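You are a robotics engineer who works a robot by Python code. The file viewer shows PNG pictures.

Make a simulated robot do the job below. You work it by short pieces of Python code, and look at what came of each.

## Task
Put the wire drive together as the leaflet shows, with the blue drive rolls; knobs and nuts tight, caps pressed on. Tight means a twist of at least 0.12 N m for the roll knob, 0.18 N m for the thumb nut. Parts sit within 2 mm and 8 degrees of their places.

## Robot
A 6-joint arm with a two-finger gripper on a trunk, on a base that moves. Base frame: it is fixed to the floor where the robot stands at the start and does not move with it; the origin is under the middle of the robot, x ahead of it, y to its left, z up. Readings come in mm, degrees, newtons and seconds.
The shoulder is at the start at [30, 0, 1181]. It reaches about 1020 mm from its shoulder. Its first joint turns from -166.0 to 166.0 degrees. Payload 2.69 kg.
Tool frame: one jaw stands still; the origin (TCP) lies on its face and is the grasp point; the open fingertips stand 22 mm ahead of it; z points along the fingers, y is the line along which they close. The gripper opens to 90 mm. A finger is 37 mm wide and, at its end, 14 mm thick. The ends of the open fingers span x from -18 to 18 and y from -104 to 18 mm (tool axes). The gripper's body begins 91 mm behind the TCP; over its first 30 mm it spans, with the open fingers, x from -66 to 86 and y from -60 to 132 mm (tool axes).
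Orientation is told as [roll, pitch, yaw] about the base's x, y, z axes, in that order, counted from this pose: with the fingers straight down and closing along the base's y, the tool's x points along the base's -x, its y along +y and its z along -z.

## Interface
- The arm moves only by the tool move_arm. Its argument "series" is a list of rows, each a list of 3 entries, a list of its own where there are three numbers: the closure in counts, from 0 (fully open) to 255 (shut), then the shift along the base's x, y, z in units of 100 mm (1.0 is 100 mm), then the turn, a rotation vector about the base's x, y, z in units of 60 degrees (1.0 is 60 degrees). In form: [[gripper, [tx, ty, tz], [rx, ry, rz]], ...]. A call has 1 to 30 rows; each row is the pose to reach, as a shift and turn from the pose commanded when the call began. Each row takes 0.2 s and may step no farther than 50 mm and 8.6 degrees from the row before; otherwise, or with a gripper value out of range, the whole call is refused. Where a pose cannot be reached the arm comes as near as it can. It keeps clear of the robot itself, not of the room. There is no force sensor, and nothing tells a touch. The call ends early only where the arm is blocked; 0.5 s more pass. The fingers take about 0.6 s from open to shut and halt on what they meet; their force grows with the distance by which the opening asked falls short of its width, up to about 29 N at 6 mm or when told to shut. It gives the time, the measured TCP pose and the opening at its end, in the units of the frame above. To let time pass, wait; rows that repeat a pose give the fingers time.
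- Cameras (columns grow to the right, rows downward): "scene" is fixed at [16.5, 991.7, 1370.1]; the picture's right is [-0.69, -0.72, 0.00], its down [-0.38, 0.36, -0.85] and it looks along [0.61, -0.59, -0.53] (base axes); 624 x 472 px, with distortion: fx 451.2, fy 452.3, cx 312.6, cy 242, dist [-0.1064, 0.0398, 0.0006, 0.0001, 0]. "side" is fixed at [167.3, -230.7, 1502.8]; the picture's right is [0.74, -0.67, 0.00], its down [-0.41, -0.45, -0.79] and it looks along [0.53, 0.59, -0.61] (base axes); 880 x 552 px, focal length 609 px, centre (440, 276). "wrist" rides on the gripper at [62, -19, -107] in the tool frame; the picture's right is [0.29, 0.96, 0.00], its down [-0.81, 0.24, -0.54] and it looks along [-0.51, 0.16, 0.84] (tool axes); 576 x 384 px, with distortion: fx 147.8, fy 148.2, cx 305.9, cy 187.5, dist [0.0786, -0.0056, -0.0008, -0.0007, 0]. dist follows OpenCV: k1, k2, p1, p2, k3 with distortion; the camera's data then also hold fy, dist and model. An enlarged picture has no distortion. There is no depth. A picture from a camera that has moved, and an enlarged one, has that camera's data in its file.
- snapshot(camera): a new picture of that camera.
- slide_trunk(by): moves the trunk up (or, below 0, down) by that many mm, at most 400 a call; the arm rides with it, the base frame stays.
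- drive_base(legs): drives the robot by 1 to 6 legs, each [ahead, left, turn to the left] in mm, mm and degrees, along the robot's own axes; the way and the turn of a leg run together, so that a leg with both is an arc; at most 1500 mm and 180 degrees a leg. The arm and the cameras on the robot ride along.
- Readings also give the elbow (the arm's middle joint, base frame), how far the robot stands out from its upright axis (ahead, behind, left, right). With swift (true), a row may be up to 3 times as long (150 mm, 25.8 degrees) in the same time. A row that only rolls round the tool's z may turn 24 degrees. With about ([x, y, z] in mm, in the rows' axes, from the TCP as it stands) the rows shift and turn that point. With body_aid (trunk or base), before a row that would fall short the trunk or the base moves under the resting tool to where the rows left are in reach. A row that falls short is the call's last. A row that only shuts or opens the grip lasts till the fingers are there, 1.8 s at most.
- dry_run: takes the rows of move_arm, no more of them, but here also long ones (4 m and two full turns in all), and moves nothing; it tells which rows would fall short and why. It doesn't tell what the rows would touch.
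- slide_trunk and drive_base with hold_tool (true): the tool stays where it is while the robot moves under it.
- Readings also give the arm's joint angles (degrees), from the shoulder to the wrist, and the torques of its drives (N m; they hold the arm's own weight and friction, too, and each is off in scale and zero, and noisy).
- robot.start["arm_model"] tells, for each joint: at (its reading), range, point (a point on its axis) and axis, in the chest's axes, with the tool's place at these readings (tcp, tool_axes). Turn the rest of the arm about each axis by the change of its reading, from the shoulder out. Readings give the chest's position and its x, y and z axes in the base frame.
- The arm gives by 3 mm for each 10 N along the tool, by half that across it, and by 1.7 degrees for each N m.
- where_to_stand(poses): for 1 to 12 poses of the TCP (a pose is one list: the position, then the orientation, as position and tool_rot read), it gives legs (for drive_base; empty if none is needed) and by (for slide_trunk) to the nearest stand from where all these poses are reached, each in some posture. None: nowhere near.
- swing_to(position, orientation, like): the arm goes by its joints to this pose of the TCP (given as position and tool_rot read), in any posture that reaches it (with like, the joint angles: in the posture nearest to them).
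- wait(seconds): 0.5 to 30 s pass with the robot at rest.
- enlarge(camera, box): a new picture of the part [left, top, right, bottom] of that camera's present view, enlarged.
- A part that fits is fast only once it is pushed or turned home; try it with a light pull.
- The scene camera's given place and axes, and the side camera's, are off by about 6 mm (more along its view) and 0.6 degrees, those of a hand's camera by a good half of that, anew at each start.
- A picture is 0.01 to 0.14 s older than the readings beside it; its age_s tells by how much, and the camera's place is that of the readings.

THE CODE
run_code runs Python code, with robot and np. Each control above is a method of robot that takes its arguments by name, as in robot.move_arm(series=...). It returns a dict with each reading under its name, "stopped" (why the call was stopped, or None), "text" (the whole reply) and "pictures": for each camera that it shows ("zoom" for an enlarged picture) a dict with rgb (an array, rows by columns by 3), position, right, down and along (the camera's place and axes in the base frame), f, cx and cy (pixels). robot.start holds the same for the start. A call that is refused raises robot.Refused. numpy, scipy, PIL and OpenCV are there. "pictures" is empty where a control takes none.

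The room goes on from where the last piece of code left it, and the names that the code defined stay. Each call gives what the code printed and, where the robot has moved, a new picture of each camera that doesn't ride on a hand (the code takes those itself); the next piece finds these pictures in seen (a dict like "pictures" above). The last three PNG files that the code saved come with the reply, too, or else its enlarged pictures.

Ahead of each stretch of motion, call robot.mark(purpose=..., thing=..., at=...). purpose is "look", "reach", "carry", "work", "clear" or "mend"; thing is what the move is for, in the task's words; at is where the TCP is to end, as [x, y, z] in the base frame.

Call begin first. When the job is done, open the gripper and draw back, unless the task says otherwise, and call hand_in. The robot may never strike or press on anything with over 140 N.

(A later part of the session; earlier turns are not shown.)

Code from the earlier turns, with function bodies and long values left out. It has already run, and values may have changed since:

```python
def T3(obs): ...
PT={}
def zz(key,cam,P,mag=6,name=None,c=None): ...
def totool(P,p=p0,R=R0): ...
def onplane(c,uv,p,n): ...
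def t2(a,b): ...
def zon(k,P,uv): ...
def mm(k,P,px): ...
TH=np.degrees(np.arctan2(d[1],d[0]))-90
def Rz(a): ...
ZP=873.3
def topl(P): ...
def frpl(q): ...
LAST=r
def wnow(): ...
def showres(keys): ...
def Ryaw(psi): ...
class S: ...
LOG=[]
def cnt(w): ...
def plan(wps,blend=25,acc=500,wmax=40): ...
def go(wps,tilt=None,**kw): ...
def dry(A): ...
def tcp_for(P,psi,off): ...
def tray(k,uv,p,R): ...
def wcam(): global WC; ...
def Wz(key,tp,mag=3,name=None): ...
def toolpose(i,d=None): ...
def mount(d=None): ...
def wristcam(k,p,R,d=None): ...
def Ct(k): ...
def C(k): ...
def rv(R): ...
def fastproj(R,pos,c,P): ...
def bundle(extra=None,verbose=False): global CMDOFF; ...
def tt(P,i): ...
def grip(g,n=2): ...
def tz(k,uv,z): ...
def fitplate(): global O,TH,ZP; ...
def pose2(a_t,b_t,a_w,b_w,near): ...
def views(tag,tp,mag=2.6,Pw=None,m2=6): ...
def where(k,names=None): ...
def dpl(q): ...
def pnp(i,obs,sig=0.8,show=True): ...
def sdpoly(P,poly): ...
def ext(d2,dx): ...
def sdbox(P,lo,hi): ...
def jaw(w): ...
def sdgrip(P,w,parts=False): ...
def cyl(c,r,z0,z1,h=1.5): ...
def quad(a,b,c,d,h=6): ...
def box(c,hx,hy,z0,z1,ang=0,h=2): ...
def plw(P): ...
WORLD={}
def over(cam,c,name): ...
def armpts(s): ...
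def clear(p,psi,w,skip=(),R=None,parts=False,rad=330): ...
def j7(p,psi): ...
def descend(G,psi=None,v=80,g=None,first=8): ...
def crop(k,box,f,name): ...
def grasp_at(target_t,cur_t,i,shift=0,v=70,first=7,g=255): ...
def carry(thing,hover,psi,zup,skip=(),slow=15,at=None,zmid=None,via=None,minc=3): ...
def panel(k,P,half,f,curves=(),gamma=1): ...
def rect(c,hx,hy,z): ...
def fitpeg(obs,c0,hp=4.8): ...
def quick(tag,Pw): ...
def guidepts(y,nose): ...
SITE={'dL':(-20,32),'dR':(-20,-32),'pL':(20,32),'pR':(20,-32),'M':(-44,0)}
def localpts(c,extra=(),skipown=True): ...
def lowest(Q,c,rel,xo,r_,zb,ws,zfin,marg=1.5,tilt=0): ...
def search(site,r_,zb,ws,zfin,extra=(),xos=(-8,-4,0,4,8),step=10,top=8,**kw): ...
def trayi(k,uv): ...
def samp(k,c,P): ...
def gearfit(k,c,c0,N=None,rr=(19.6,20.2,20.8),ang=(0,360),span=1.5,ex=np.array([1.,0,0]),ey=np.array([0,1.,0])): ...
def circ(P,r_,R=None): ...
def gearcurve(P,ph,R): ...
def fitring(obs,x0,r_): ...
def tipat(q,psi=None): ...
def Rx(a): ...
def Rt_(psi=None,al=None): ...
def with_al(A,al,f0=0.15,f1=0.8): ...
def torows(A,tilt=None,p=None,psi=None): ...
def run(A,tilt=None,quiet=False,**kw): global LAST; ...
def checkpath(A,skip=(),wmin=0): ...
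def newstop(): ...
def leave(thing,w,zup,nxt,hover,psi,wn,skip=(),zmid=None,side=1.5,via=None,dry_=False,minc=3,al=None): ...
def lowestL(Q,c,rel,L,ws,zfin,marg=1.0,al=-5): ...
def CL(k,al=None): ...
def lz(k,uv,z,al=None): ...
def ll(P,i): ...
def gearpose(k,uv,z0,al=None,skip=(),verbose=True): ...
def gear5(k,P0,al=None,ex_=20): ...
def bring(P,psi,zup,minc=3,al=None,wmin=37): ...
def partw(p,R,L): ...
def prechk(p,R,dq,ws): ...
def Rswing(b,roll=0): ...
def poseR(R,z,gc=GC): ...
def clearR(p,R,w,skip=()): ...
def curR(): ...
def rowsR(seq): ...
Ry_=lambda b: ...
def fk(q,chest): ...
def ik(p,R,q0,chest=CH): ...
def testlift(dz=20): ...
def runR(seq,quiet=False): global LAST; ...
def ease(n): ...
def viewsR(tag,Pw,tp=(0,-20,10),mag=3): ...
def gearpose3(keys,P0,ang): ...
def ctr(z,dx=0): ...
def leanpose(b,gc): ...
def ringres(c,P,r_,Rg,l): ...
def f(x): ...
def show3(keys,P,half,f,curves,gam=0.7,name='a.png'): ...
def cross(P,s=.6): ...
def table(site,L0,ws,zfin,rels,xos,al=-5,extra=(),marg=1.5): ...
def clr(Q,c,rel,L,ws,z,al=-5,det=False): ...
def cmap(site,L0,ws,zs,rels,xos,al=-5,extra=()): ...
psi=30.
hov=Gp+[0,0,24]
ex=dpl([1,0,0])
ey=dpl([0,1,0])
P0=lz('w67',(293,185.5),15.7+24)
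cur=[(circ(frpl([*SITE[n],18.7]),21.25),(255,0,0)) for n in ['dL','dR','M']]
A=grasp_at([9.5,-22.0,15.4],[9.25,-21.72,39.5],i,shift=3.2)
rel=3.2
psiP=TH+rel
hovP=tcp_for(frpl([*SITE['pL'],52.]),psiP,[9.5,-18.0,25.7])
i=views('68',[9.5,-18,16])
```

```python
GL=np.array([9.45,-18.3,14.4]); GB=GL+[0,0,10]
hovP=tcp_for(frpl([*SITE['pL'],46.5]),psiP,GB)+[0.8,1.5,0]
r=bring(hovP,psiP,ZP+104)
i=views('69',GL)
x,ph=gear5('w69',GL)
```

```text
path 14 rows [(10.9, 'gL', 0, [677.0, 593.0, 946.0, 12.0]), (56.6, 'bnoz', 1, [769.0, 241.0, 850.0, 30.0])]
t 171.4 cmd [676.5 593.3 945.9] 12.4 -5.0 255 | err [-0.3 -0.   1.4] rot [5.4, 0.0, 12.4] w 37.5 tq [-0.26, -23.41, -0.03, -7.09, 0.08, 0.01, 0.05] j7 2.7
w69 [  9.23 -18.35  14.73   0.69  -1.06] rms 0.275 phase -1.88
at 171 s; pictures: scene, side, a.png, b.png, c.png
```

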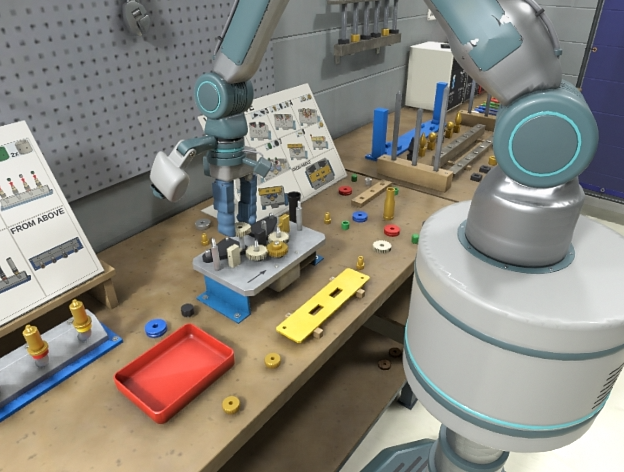

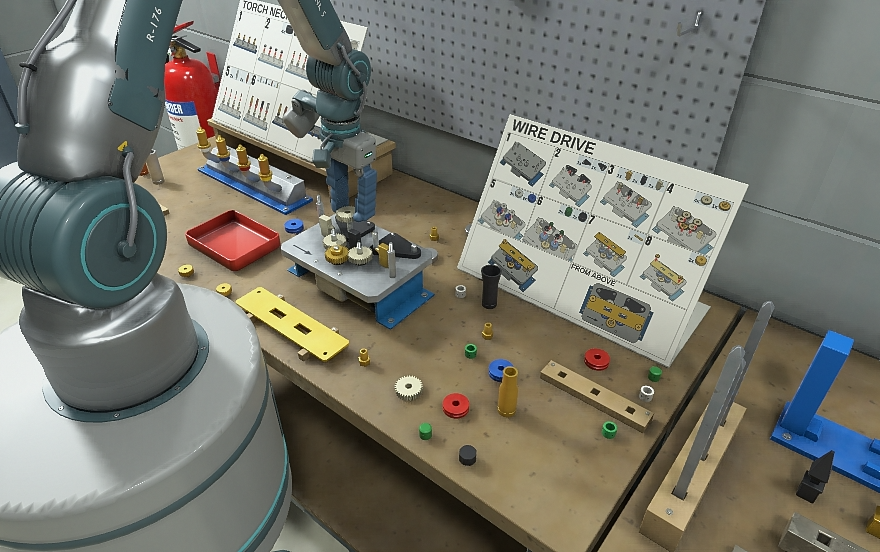

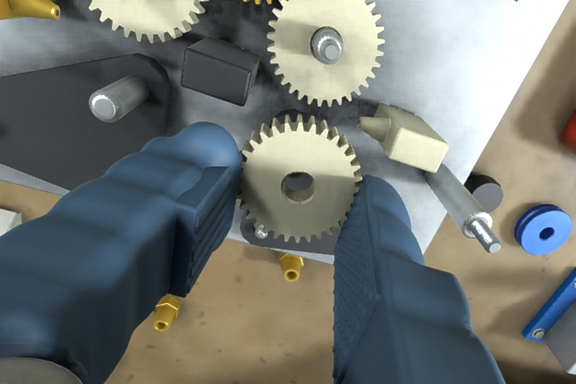

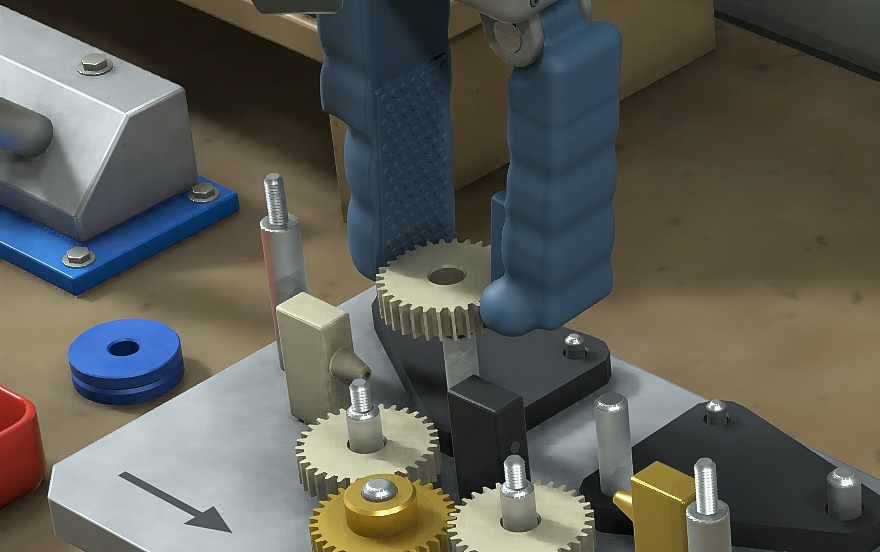

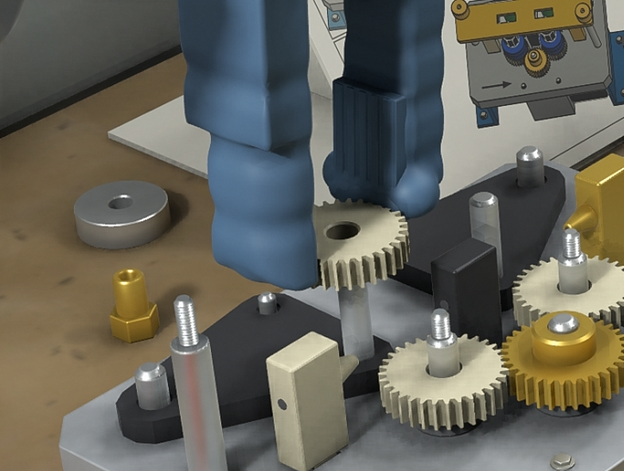

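```python
pinLt=T3({'s67p':(467.5,129.5),'c67p':(184,180.5)}); print(topl(pinLt[0]),pinLt[1],topl(PT['pinL']))
pinRt=T3({'s67p':(620,201.5),'c67p':(315,105)}); print(topl(pinRt[0]),pinRt[1],topl(PT['pinR']))
H=T3({'s69':(447,276),'c69':(342,231.3)}); print(topl(H[0]),H[1])
p,R=pnp(i,[('w69','pinR',(101,107)),('w69','shL',(329,51)),('w69','postL',(494,248)),('w69','smL',(261,233)),('s69','C',(378,93)),('c69','A',(316,287))])
print(topl(partw(p,R,GL)), ll(H[0],i))
```

```text
[20.08074488 31.32384184 39.94639713] [np.float64(0.07309972860923496), np.float64(0.07309972860923)] [20.02050031 31.90931725 40.19156294]
[ 20.06047853 -31.75035747  39.91027934] [np.float64(0.02114114033543787), np.float64(0.021141140335158123)] [ 20.4375833  -31.79760499  39.8856201 ]
[20.05334677 33.89410611 57.07977664] [np.float64(0.14938442091235188), np.float64(0.1493844209123868)]
pose-cmd [-1.38  0.53  0.65] [5.22 1.21 0.05] res [ 0.2  1.3  0.7 -0.4  0.5 -0.4 -1.5  1.1 -0.5  0.5 -2.5 -3.8]
[19.75023222 34.17978655 57.04543275] [  9.16362121 -18.60220258  14.36350287]
at 171 s; pictures: none, as the robot has not moved
```

```python
dq=np.array([0.1,-2.5*0.9,-(47.05-35.5)])
prechk(p,R,[0.1,-2.5,-(47.05-8.7)],[38.8,42,44]); prechk(p,R,[0.1,-2.5,-(47.05-25)],[38.8,42,44])
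G=S.p+dpl(dq)
robot.mark(purpose='carry',thing='white gear',at=np.round(G+[0,0,-27]).tolist())
r=run(descend(G,v=30,first=3.5))
i=views('70',GL)
```

```text
[(38.8, (2.7, 'gM', 2)), (42, (2.8, 'armL', 0)), (44, (2.8, 'armL', 0))]
[(38.8, (2.8, 'gM', 2)), (42, (2.9, 'gL', 0)), (44, (2.9, 'gL', 0))]
t 172.1 cmd [677.  591.1 934.4] 12.4 -5.0 255 | err [-1.7 -1.2  2.8] rot [5.4, 0.0, 12.3] w 37.5 tq [0.7, -20.06, 0.09, -5.92, -0.31, -0.25, 0.02] j7 2.1
at 172 s; pictures: scene, side, a.png, b.png, c.png
```

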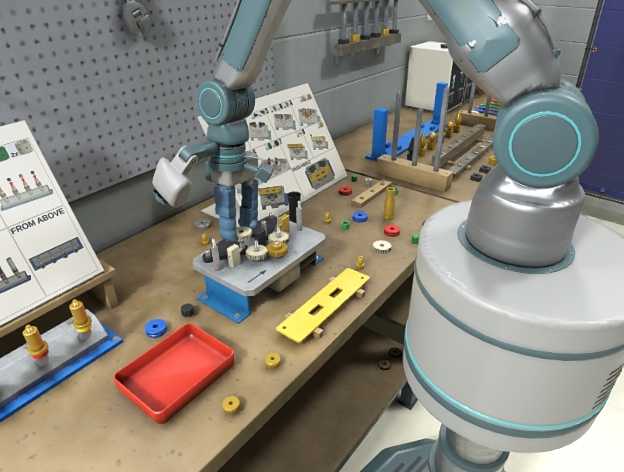

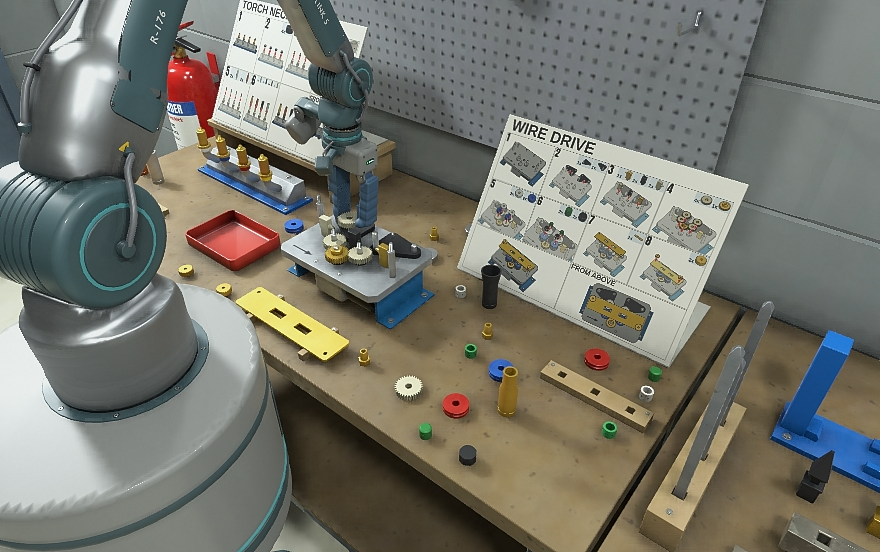

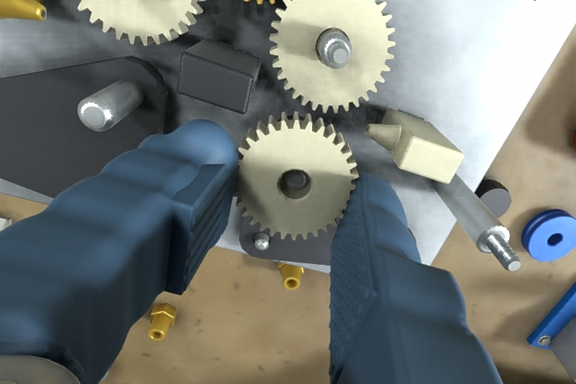

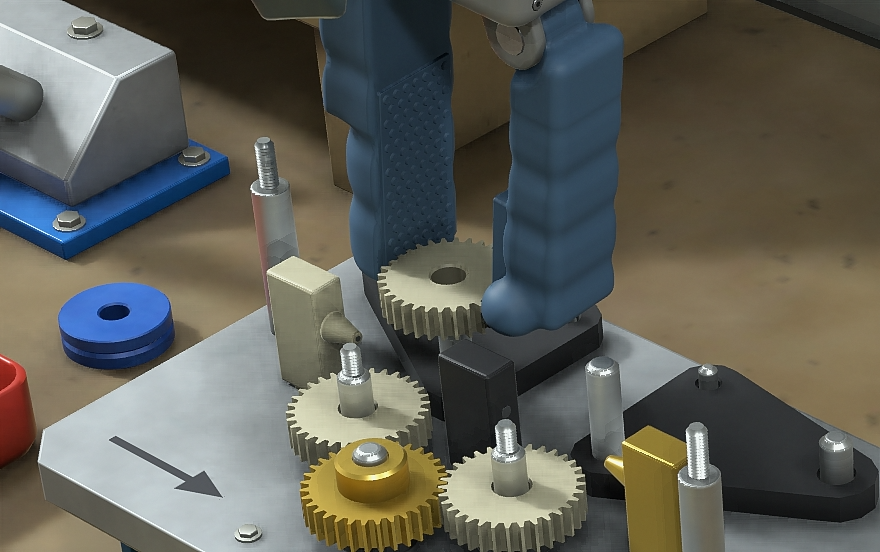

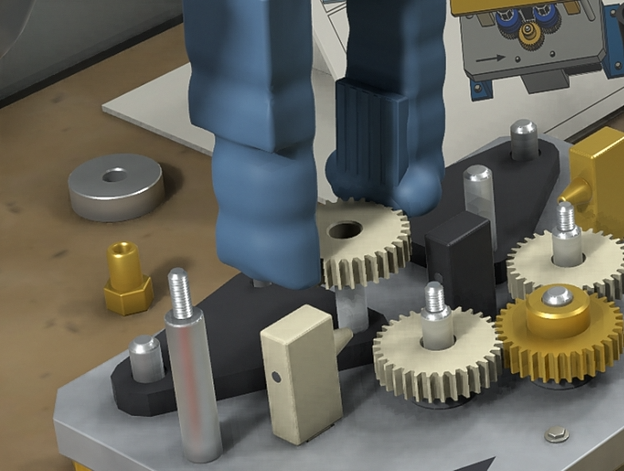

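```python
H=T3({'s70':(448.5,274.3),'c70':(345.3,229.6)}); print(topl(H[0]),H[1])
x,ph=gear5('w70',GL)
p,R=pnp(i,[('w70','pinR',(94,115)),('w70','shL',(338,55)),('w70','postL',(514,266)),('w70','smL',(262,243)),('s70','C',(381,95))])
print(topl(partw(p,R,GL)),topl(partw(p,R,x[:3])), ll(H[0],i))
for k in ['s70','c70']:
    P,ph,amp=gearfit(k,C(k),H[0],32,ex=ex,ey=ey); print(k,topl(P).round(2),round(ph%11.25,2),round(amp,1))
cur=[(circ(frpl([20.05,31.5,40]),3.5),(0,255,0)),(circ(H[0],5.3),(255,0,0))]
show3(['w70'],H[0],[50],[9],cur,name='a.png')
show3(['s70'],H[0],[110],[4],cur,name='b.png')
show3(['c70'],H[0],[90],[5],cur,name='c.png')
```

```text
[20.09939448 30.94918263 46.17815369] [np.float64(0.10486896223174134), np.float64(0.10486896223158905)]
w70 [  9.32 -18.28  14.51   0.71  -0.38] rms 0.257 phase -1.81
pose-cmd [-0.82 -0.15  0.95] [5.18 1.14 0.08] res [-0.2  1.3  1.6 -0.3 -0.2 -1.5 -0.9  1.6 -0.2 -1. ]
[20.31888488 31.15001118 45.80191105] [20.44622402 31.17426861 45.68913433] [  9.68058559 -18.48595667  14.02275065]
s70 [20.14 31.22 46.18] 5.21 12.9
c70 [20.93 31.59 46.18] 6.24 10.3
at 172 s; pictures: a.png, b.png, c.png
```

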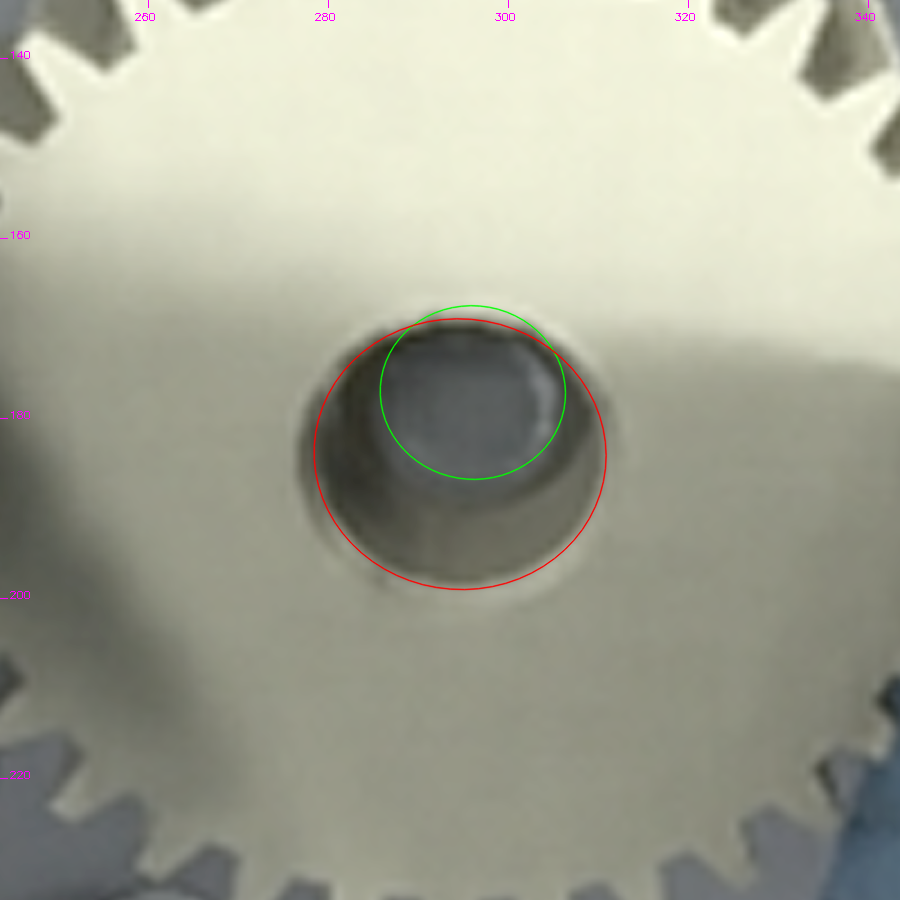

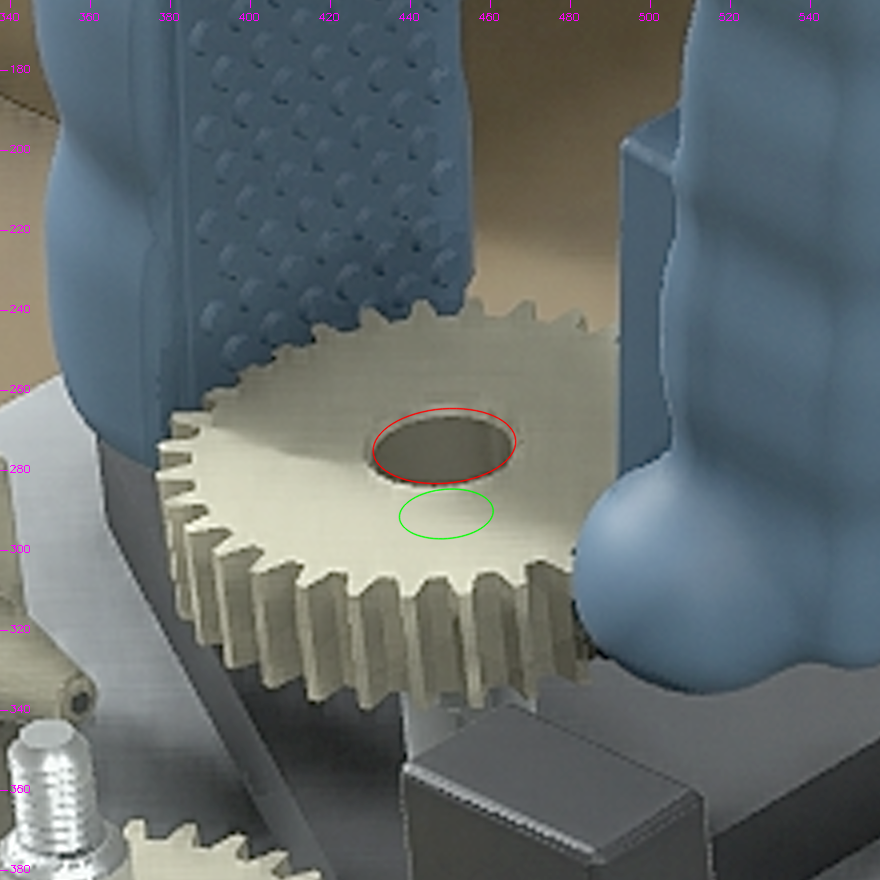

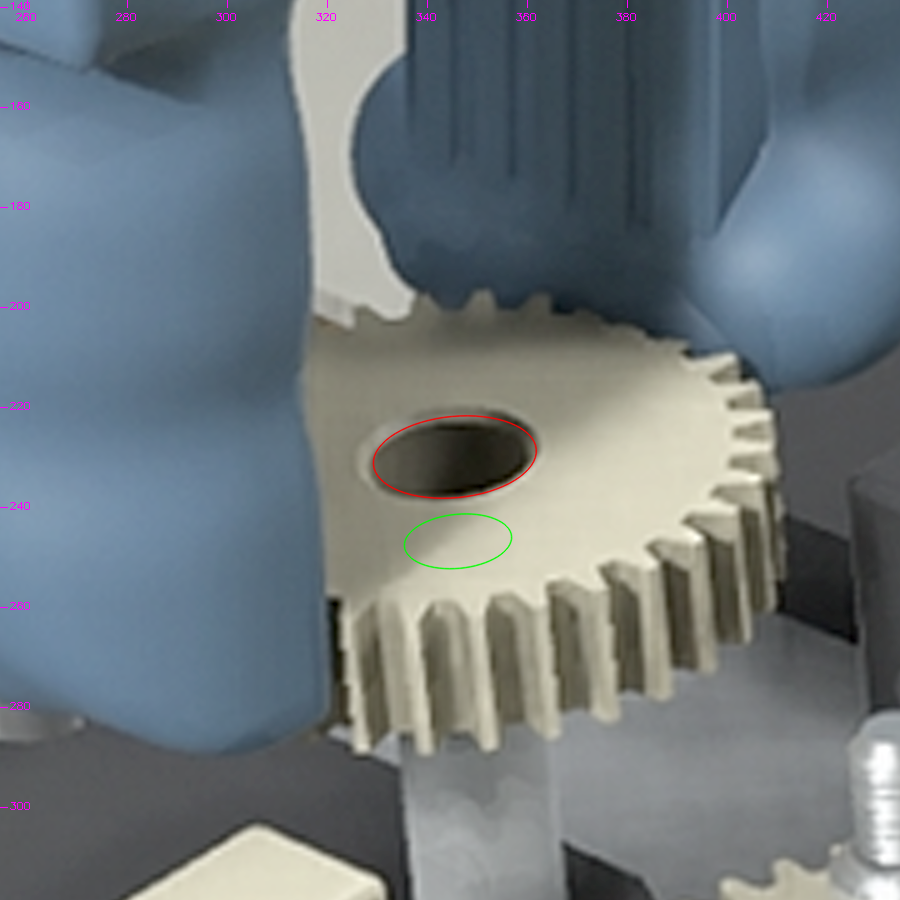

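```python
G=S.p+dpl([0,0.35,-14])
r=go([(G,S.psi,255,30)])
ez=r['position'][2]-S.p[2]
if ez<3.5:
    r=go([(S.p+[0,0,-13.0],S.psi,255,30)])
i=views('71',GL)
```

```text
t 173.3 cmd [677.  591.5 920.4] 12.4 -5.0 255 | err [ 1.1 -2.6 -1.3] rot [5.4, 0.1, 12.3] w 37.5 tq [-0.33, -24.04, 0.08, -7.58, -0.01, -0.31, 0.01] j7 1.3
t 174.3 cmd [677.  591.5 907.4] 12.4 -5.0 255 | err [-1.1 -0.2  0.5] rot [5.4, 0.0, 12.4] w 37.5 tq [0.83, -21.17, 0.09, -5.1, -0.01, 0.13, -0.03] j7 0.4
at 174 s; pictures: scene, side, a.png, b.png, c.png
```

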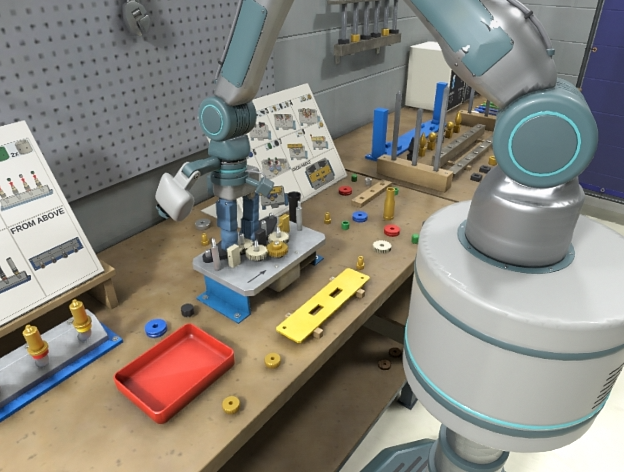

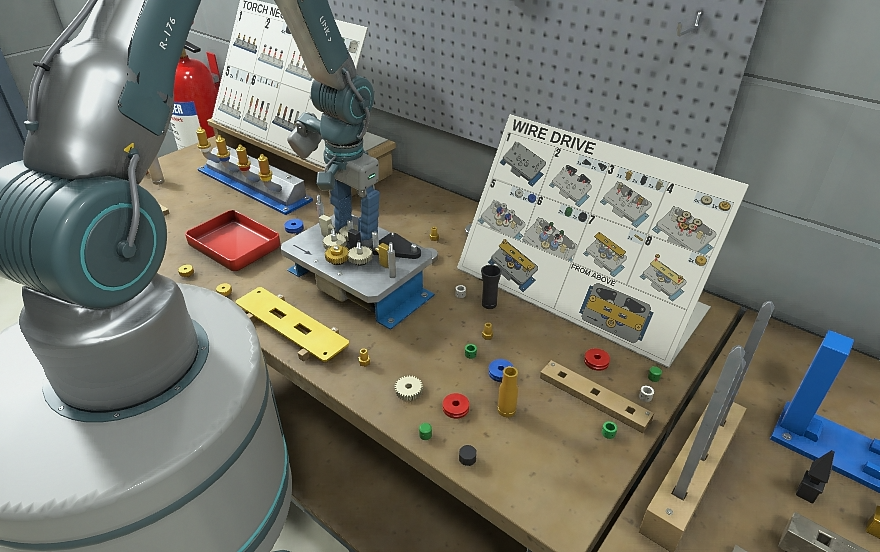

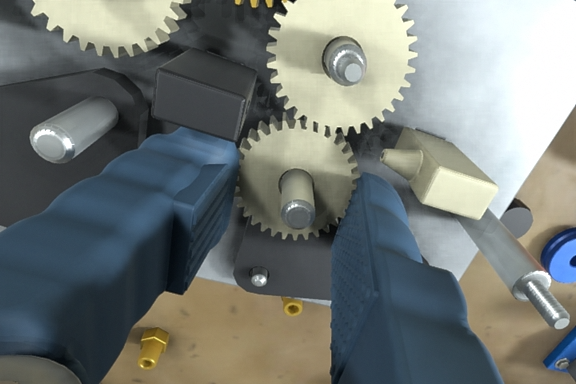

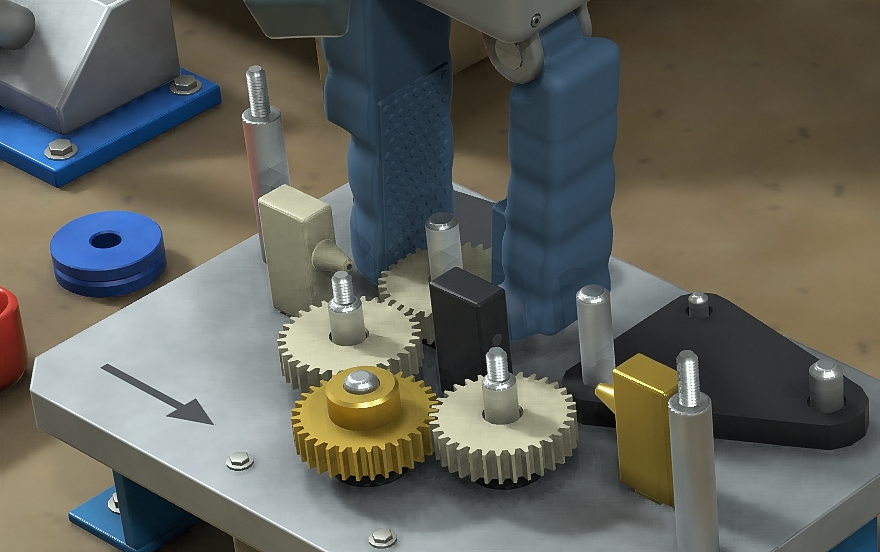

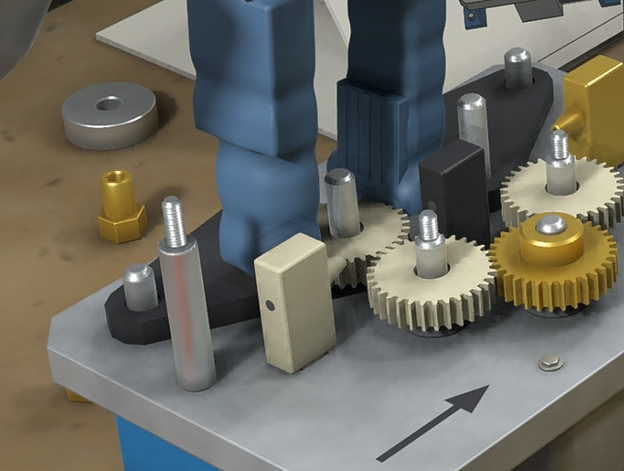

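```python
zz('g1s','side',PT['g1'],6,'b.png')
P,phw,amp=gearfit('g1s',C('g1s'),PT['g1'],32); print(P.round(2),phw,amp,PT['g1'])
cands=[phw+5.0+11.25*k for k in range(-4,2)]
for ps in cands:
    Gp=tcp_for(PT['g1'],ps,[9.5,-22.0,15.4]); print(round(ps,1),clear(Gp,ps,50,('g1',),R=Rt_(ps,-5)), round(j7(Gp,ps)))
p,R=pnp(i,[('w71','pinR',(47,144)),('w71','shL',(352,72)),('w71','postL',(561,324)),('w71','smL',(258,279)),('s71','C',(379,102))])
print(topl(partw(p,R,GB)))
```

```text
[554.63 270.2  809.88] 0.9104749909962605 33.78836975139942 [554.74605298 270.28905334 809.87523996]
-39.1 [(16.9, 'redA', 2), (25.9, 'pins', 1)] 25
-27.8 [(10.4, 'redA', 2), (19.4, 'pins', 1)] 14
-16.6 [(5.0, 'redA', 1), (12.9, 'pins', 1)] 3
-5.3 [(2.6, 'redA', 1), (4.5, 'pins', 1)] -8
5.9 [(3.7, 'redA', 1), (31.7, 'plate', 1)] -19
17.2 [(4.7, 'redA', 1), (30.6, 'plate', 1)] -30
pose-cmd [-0.94 -0.1   0.94] [5.22 1.09 0.18] res [ 0.8  1.2 -0.5 -1.5 -0.6 -1.6 -1.   1.9  1.1  1.1]
[20.26566768 31.62194444  8.77762951]
at 174 s; pictures: b.png
```

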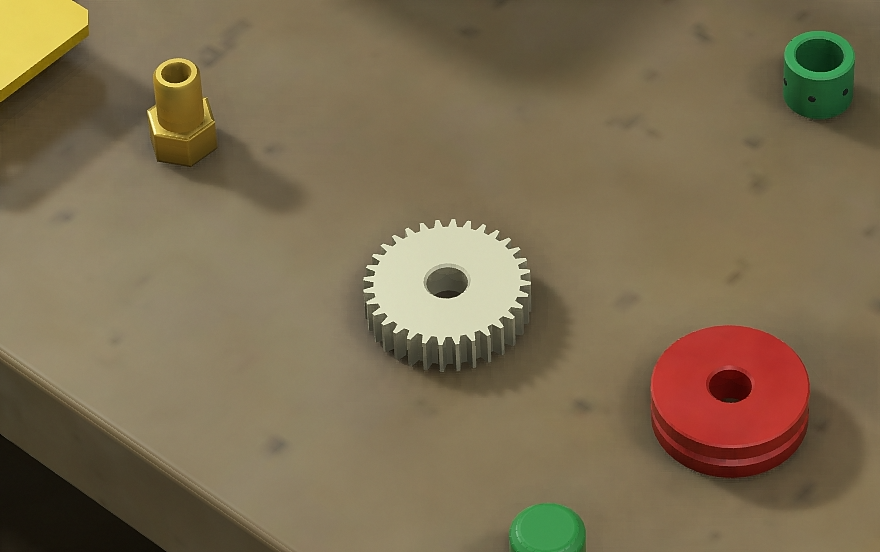

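```python
psi=-27.8
hov=tcp_for(PT['g1'],psi,[9.5,-22.0,15.4])+[0.6,1.2,24]
r=leave('white gear',44,ZP+104,'white gear',hov,psi,50,zmid=ZP+90,side=1.0,al=-5,minc=1.2)
WORLD['on_pL']=plw(cyl(SITE['pL'],21.2,8.7,18.7))
i=views('72',[9.5,-22,40])
zz('s72p','side',frpl([0,0,20]),6,'b.png')
x,ph=gear5('w72',lz('w72',(293,186),39.4))
```

```text
path 14 rows [(4.1, 'gL', 0, [677.0, 592.0, 916.0, 12.0]), (19.3, 'pins', 1, [574.0, 287.0, 849.0, -28.0])]
t 178.6 cmd [574.  286.5 849.3] -27.8 -5.0 113 | err [ 0.2 -1.6  0.2] rot [5.2, -0.1, -27.6] w 49.8 tq [-0.5, -20.67, 0.12, -2.07, -0.04, 0.19, 0.03] j7 -70.5
w72 [ 12.16 -23.27  39.86   1.13  -0.12] rms 0.063 phase 5.38
at 179 s; pictures: scene, side, a.png, c.png, b.png
```

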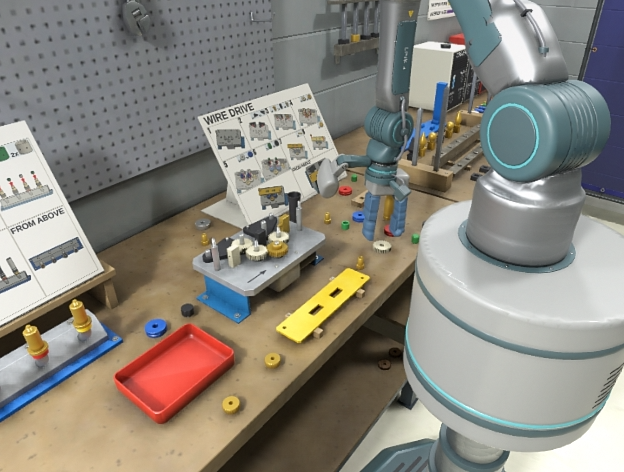

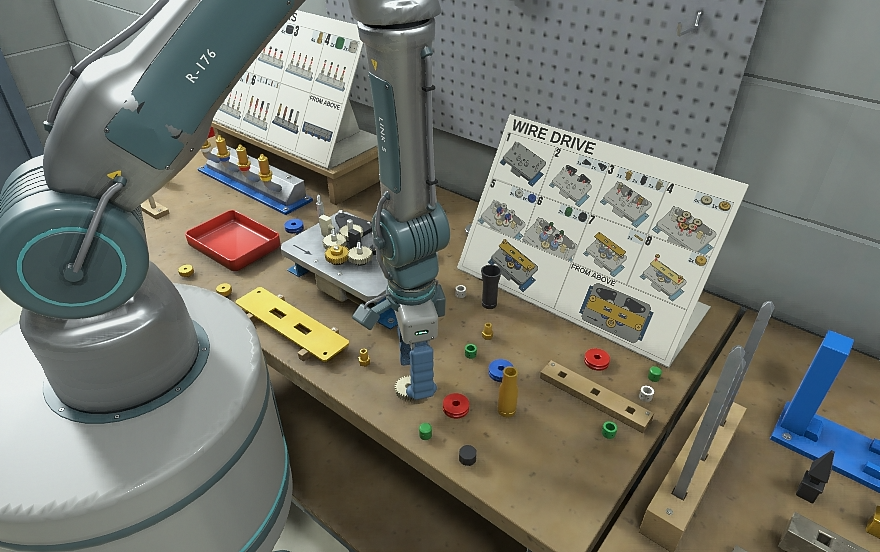

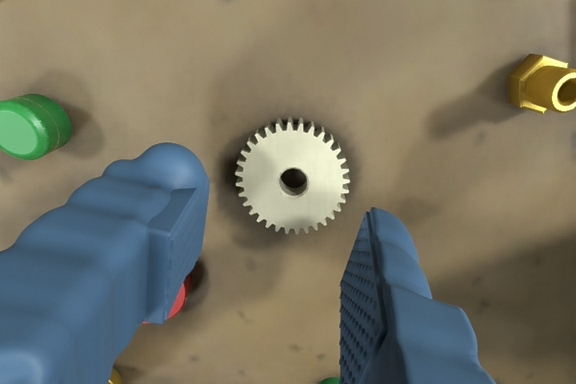

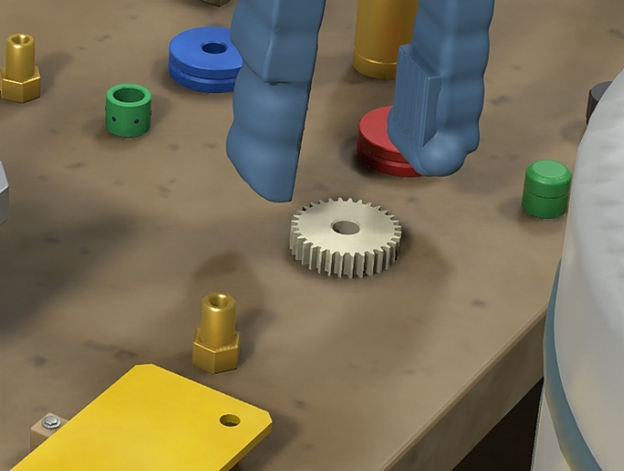

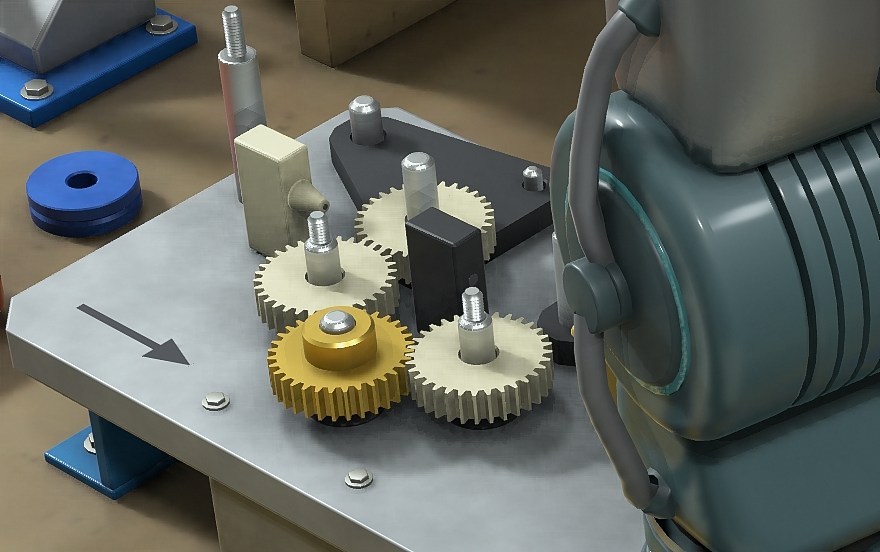

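```python
print(LAST['joint angles'])
for l in LOG[-9:]: print(np.round(l[0]),round(l[1]),l[7])
print(robot.start['arm_model'])
print(LAST['text'])
```

```text
[16.5, 41.0, 0.0, 137.1, 81.4, 5.1, -70.5]
[767. 243. 850.] 30 [14.5, 52.5, 0.0, 98.2, 6.9, 32.9, -50.7]
[769. 241. 826.] 30 [14.7, 55.7, 0.0, 96.7, 7.3, 31.6, -51.3]
[769. 241. 846.] 30 [14.7, 53.2, 0.0, 97.6, 7.0, 33.0, -51.0]
[677. 593. 946.] 12 [-24.7, 35.4, 0.0, 114.1, 10.7, 29.6, 2.7]
[677. 591. 934.] 12 [-24.4, 36.6, 0.0, 114.1, 11.0, 28.6, 2.1]
[677. 591. 920.] 12 [-24.4, 38.7, 0.0, 113.8, 11.7, 26.8, 1.3]
[677. 591. 907.] 12 [-24.3, 40.0, 0.0, 114.0, 12.5, 25.2, 0.4]
[677. 591. 907.] 12 [-24.3, 40.1, 0.0, 113.9, 12.7, 25.3, 0.3]
[574. 287. 849.] -28 [16.5, 41.0, 0.0, 137.1, 81.4, 5.1, -70.5]
{'at': [-38.14, 0.65, 0.0, 119.13, -0.03, 60.19, 38.16], 'range': [[-164.0, 164.0], [-84.0, 118.0], [0.0, 0.0], [2.0, 147.0], [-164.0, 164.0], [-115.0, 115.0], [-172.0, 172.0]], 'point': [[28.5, -0.9, -172.4], [28.2, -1.0, 0.7], [29.1, -0.3, 122.4], [62.3, 25.9, 405.9], [159.6, 102.3, 380.9], [333.5, 238.8, 254.9], [333.7, 238.9, 184.9]], 'axis': [[0.0015, 0.0009, -1.0], [-0.6176, 0.7865, -0.0003], [0.0, 0.0, 0.0], [-0.6176, 0.7865, -0.0003], [0.6833, 0.5365, -0.4952], [-0.6178, 0.7863, -0.0007], [0.0021, 0.0008, -1.0]], 'slides': [False, False, False, False, False, False, False], 'tcp': [334.0, 239.0, 16.9], 'tool_axes': [[-1.0, 0.0, -0.0021], [0.0, 1.0, 0.0008], [0.0021, 0.0008, -1.0]]}
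time_s: 178.6
position: [574.2, 284.9, 849.5]
tool_rot: [5.2, -0.1, -27.6]
width: 49.8
joint angles: [16.5, 41.0, 0.0, 137.1, 81.4, 5.1, -70.5]
joint torques: [-0.5, -20.67, 0.12, -2.07, -0.04, 0.19, 0.03]
elbow: [515.0, 279.3, 1462.2]
joints allow a turn about the tool's z of: [250.0, -110.0]
trunk travel left (down, up): [-250.0, 290.0]
robot x, y, heading: [199.0, 369.9, -0.3]
stands out: [500.0, 270.0, 270.0, 270.0]
chest position: [202.8, 366.1, 1180.3]
chest axes: [[1.0, -0.0048, -0.0027], [0.0048, 1.0, 0.0006], [0.0026, -0.0007, 1.0]]
at 179 s; pictures: none, as the robot has not moved
```

```python
A=grasp_at([9.5,-22.0,15.2],[12.1,-23.25,39.7],i,shift=3.0,v=45)
d=robot.dry_run(series=torows(A)); print(d['text'])
robot.mark(purpose='reach',thing='white gear',at=A[-1,:3].round().tolist())
r=run(A); print(r['joint angles'])
WORLD.pop('g1')
hovP=tcp_for(frpl([*SITE['pR'],8.7]),psiP,[9.5,-18.0,25.7])
robot.mark(purpose='carry',thing='white gear',at=hovP.round().tolist())
testlift(20)
i=views('73',[9.5,-18,16])
x,ph=gear5('w73',[9.5,-18,15.])
```

```text
every row is in reach
t 181.2 cmd [569.7 284.  824.8] -27.8 -5.0 255 | err [-0.6 -3.7 -0.3] rot [5.1, 0.0, -27.8] w 37.0 tq [-0.21, -19.85, 0.16, -0.76, -0.06, 0.04, 0.04] j7 -108.5
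[17.4, 45.3, 0.0, 136.6, 118.6, 5.8, -108.5]
t 182.9 cmd [569.7 284.  844.8] -27.8 -5.0 255 | err [-1.3 -1.8 -0.9] rot [5.1, 0.0, -27.8] w 37.0 tq [-0.02, -20.0, 0.13, -1.84, -0.03, 0.2, 0.04] j7 -85.7
w73 [  8.92 -18.34  14.46   1.24   0.48] rms 0.427 phase 4.19
at 183 s; pictures: scene, side, a.png, b.png, c.png
```

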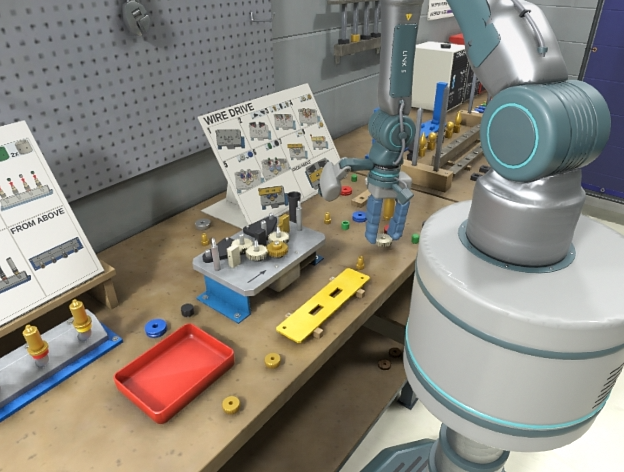

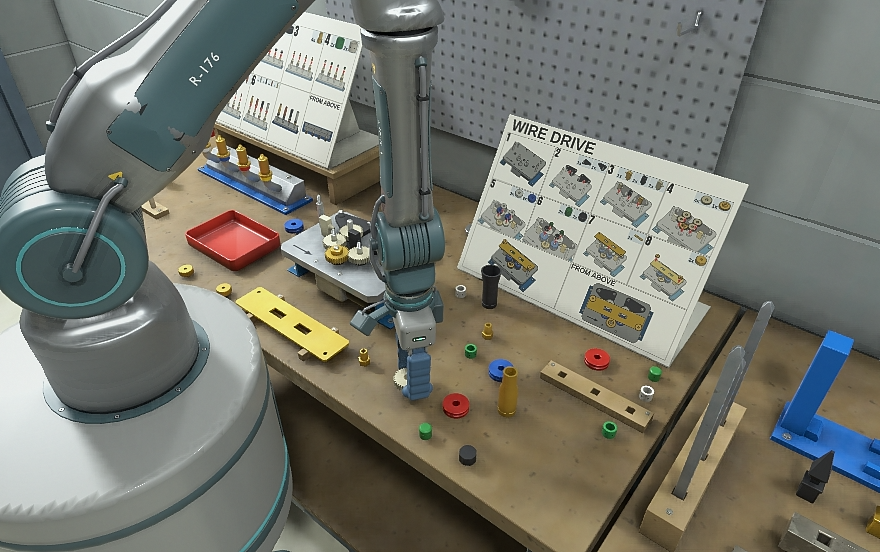

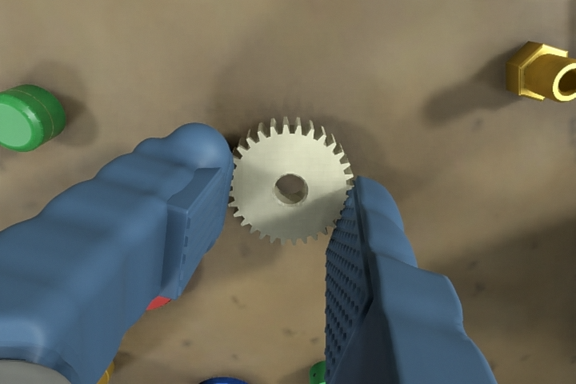

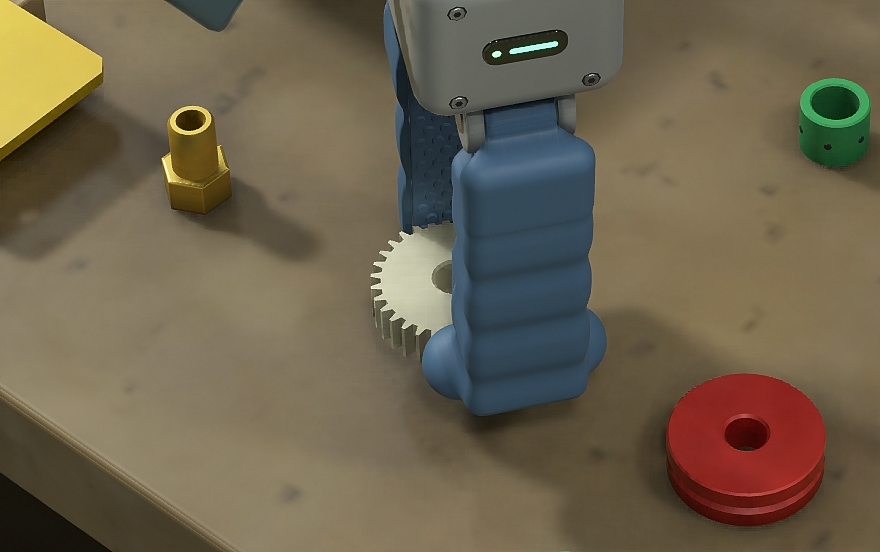

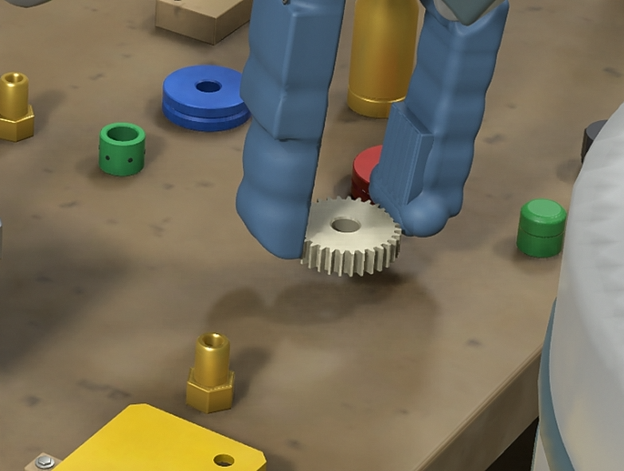

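```python
GL=np.array([8.95,-18.25,14.6]); GB=GL+[0,0,10]
hovP=tcp_for(frpl([*SITE['pR'],45.5]),psiP,GB)+[1.0,-0.3,0]
r=bring(hovP,psiP,ZP+104); print(r['joint angles'])
i=views('74',GL)
x,ph=gear5('w74',GL)
```

```text
path 12 rows [(9.5, 'gM', 0, [686.0, 528.0, 945.0, 12.0]), (23.5, 'pins', 1, [570.0, 284.0, 850.0, -28.0])]
t 186.4 cmd [686.5 528.2 945.1] 12.4 -5.0 255 | err [-1.4 -0.6  0.1] rot [5.1, 0.1, 12.2] w 37.0 tq [0.01, -22.89, 0.03, -6.78, 0.16, 0.04, 0.01] j7 -4.5
[-17.2, 34.5, 0.0, 116.6, 10.6, 28.7, -4.5]
Traceback (most recent call last):
  File "code146", line 5, in <module>
    x,ph=gear5('w74',GL)
         ~~~~~^^^^^^^^^^
  File "code85", line 15, in gear5
    s=least_squares(f,np.r_[P,0,0],loss='soft_l1',f_scale=.06); print(k,s.x.round(2),'rms',s.fun[:-2].std().round(3),'phase',round(ph,2)); return s.x,ph
ValueError: Residuals are not finite in the initial point.
at 186 s; pictures: scene, side, a.png, b.png, c.png
```

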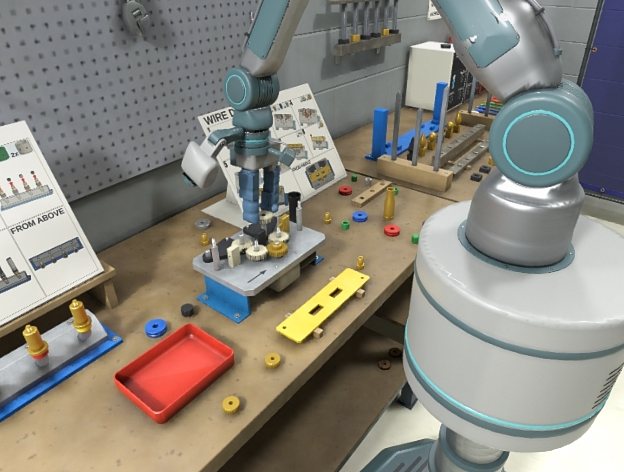

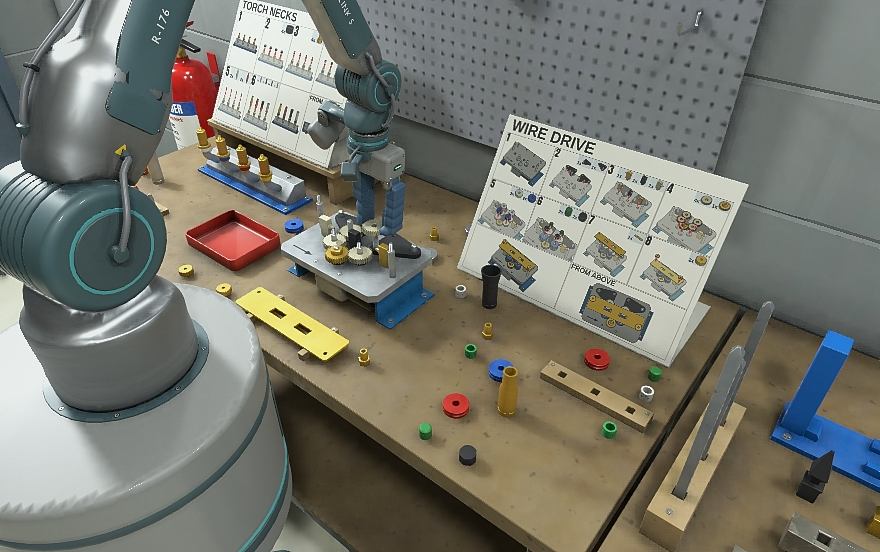

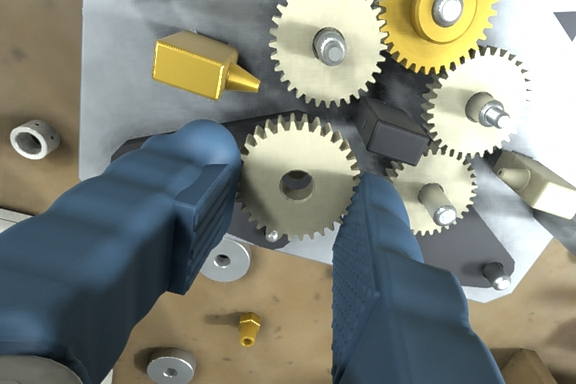

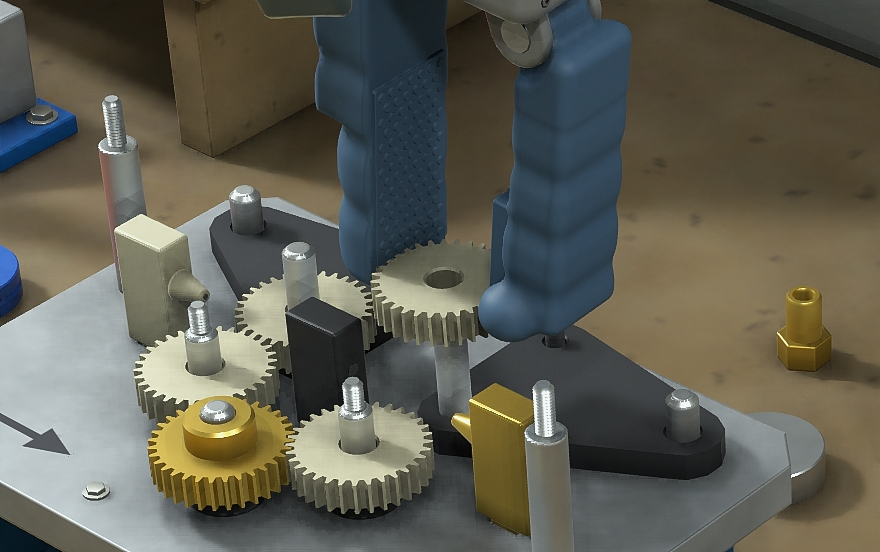

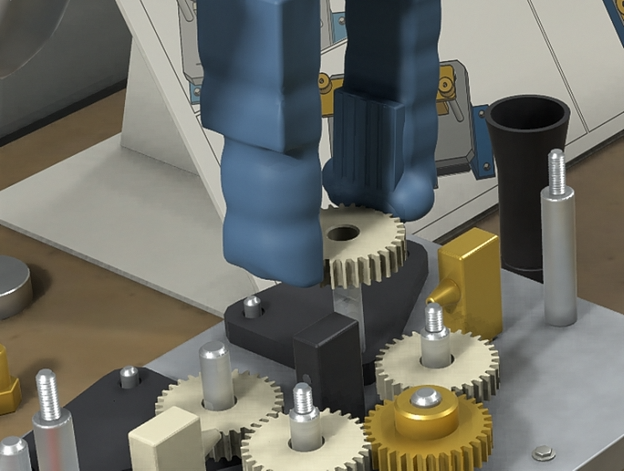

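```python
H=T3({'s74':(443.5,278),'c74':(342.8,232.8)}); print(topl(H[0]),H[1])
p,R=pnp(i,[('w74','pinL',(444,214)),('w74','shL',(503,120)),('w74','shR',(333,53)),('w74','shM',(447,9)),('w74','smR',(272,236)),('s74','C',(375,90))])
print(topl(partw(p,R,GL)), ll(H[0],i))
```

```text
[ 19.57018508 -31.55918413  55.40095824] [np.float64(0.2537181304139843), np.float64(0.25371813041384206)]
pose-cmd [-1.61  0.61  0.82] [ 4.99  1.08 -0.16] res [ 2.4  1.5 -1.6  0.2  0.  -0.   0.2 -0.5 -0.8  0.4  0.9 -0.6]
[ 19.39591529 -31.55307525  56.28536091] [  8.77648796 -18.26690563  15.48441117]
at 186 s; pictures: none, as the robot has not moved
```

```python
prechk(p,R,[0.65,-0.2,-(45.8-8.7)],[38.4,42,44]); prechk(p,R,[0.65,-0.2,-(45.8-25)],[38.4,42,44])
G=S.p+dpl([0.7,-0.1,-(45.8-34.5)])
robot.mark(purpose='carry',thing='white gear',at=np.round(G+[0,0,-26]).tolist())
r=run(descend(G,v=30,first=3.5))
i=views('75',GL)
```

```text
[(38.4, (2.5, 'gR', 2)), (42, (2.5, 'gR', 2)), (44, (2.6, 'gR', 2))]
[(38.4, (2.5, 'gR', 2)), (42, (2.5, 'gR', 2)), (44, (2.6, 'gR', 2))]
t 187.4 cmd [687.2 528.2 933.8] 12.4 -5.0 255 | err [-0.2 -1.7 -0.7] rot [5.1, 0.1, 12.1] w 37.0 tq [-0.39, -23.26, 0.05, -6.5, 0.2, -0.14, -0.05] j7 -5.0
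at 187 s; pictures: scene, side, a.png, b.png, c.png
```

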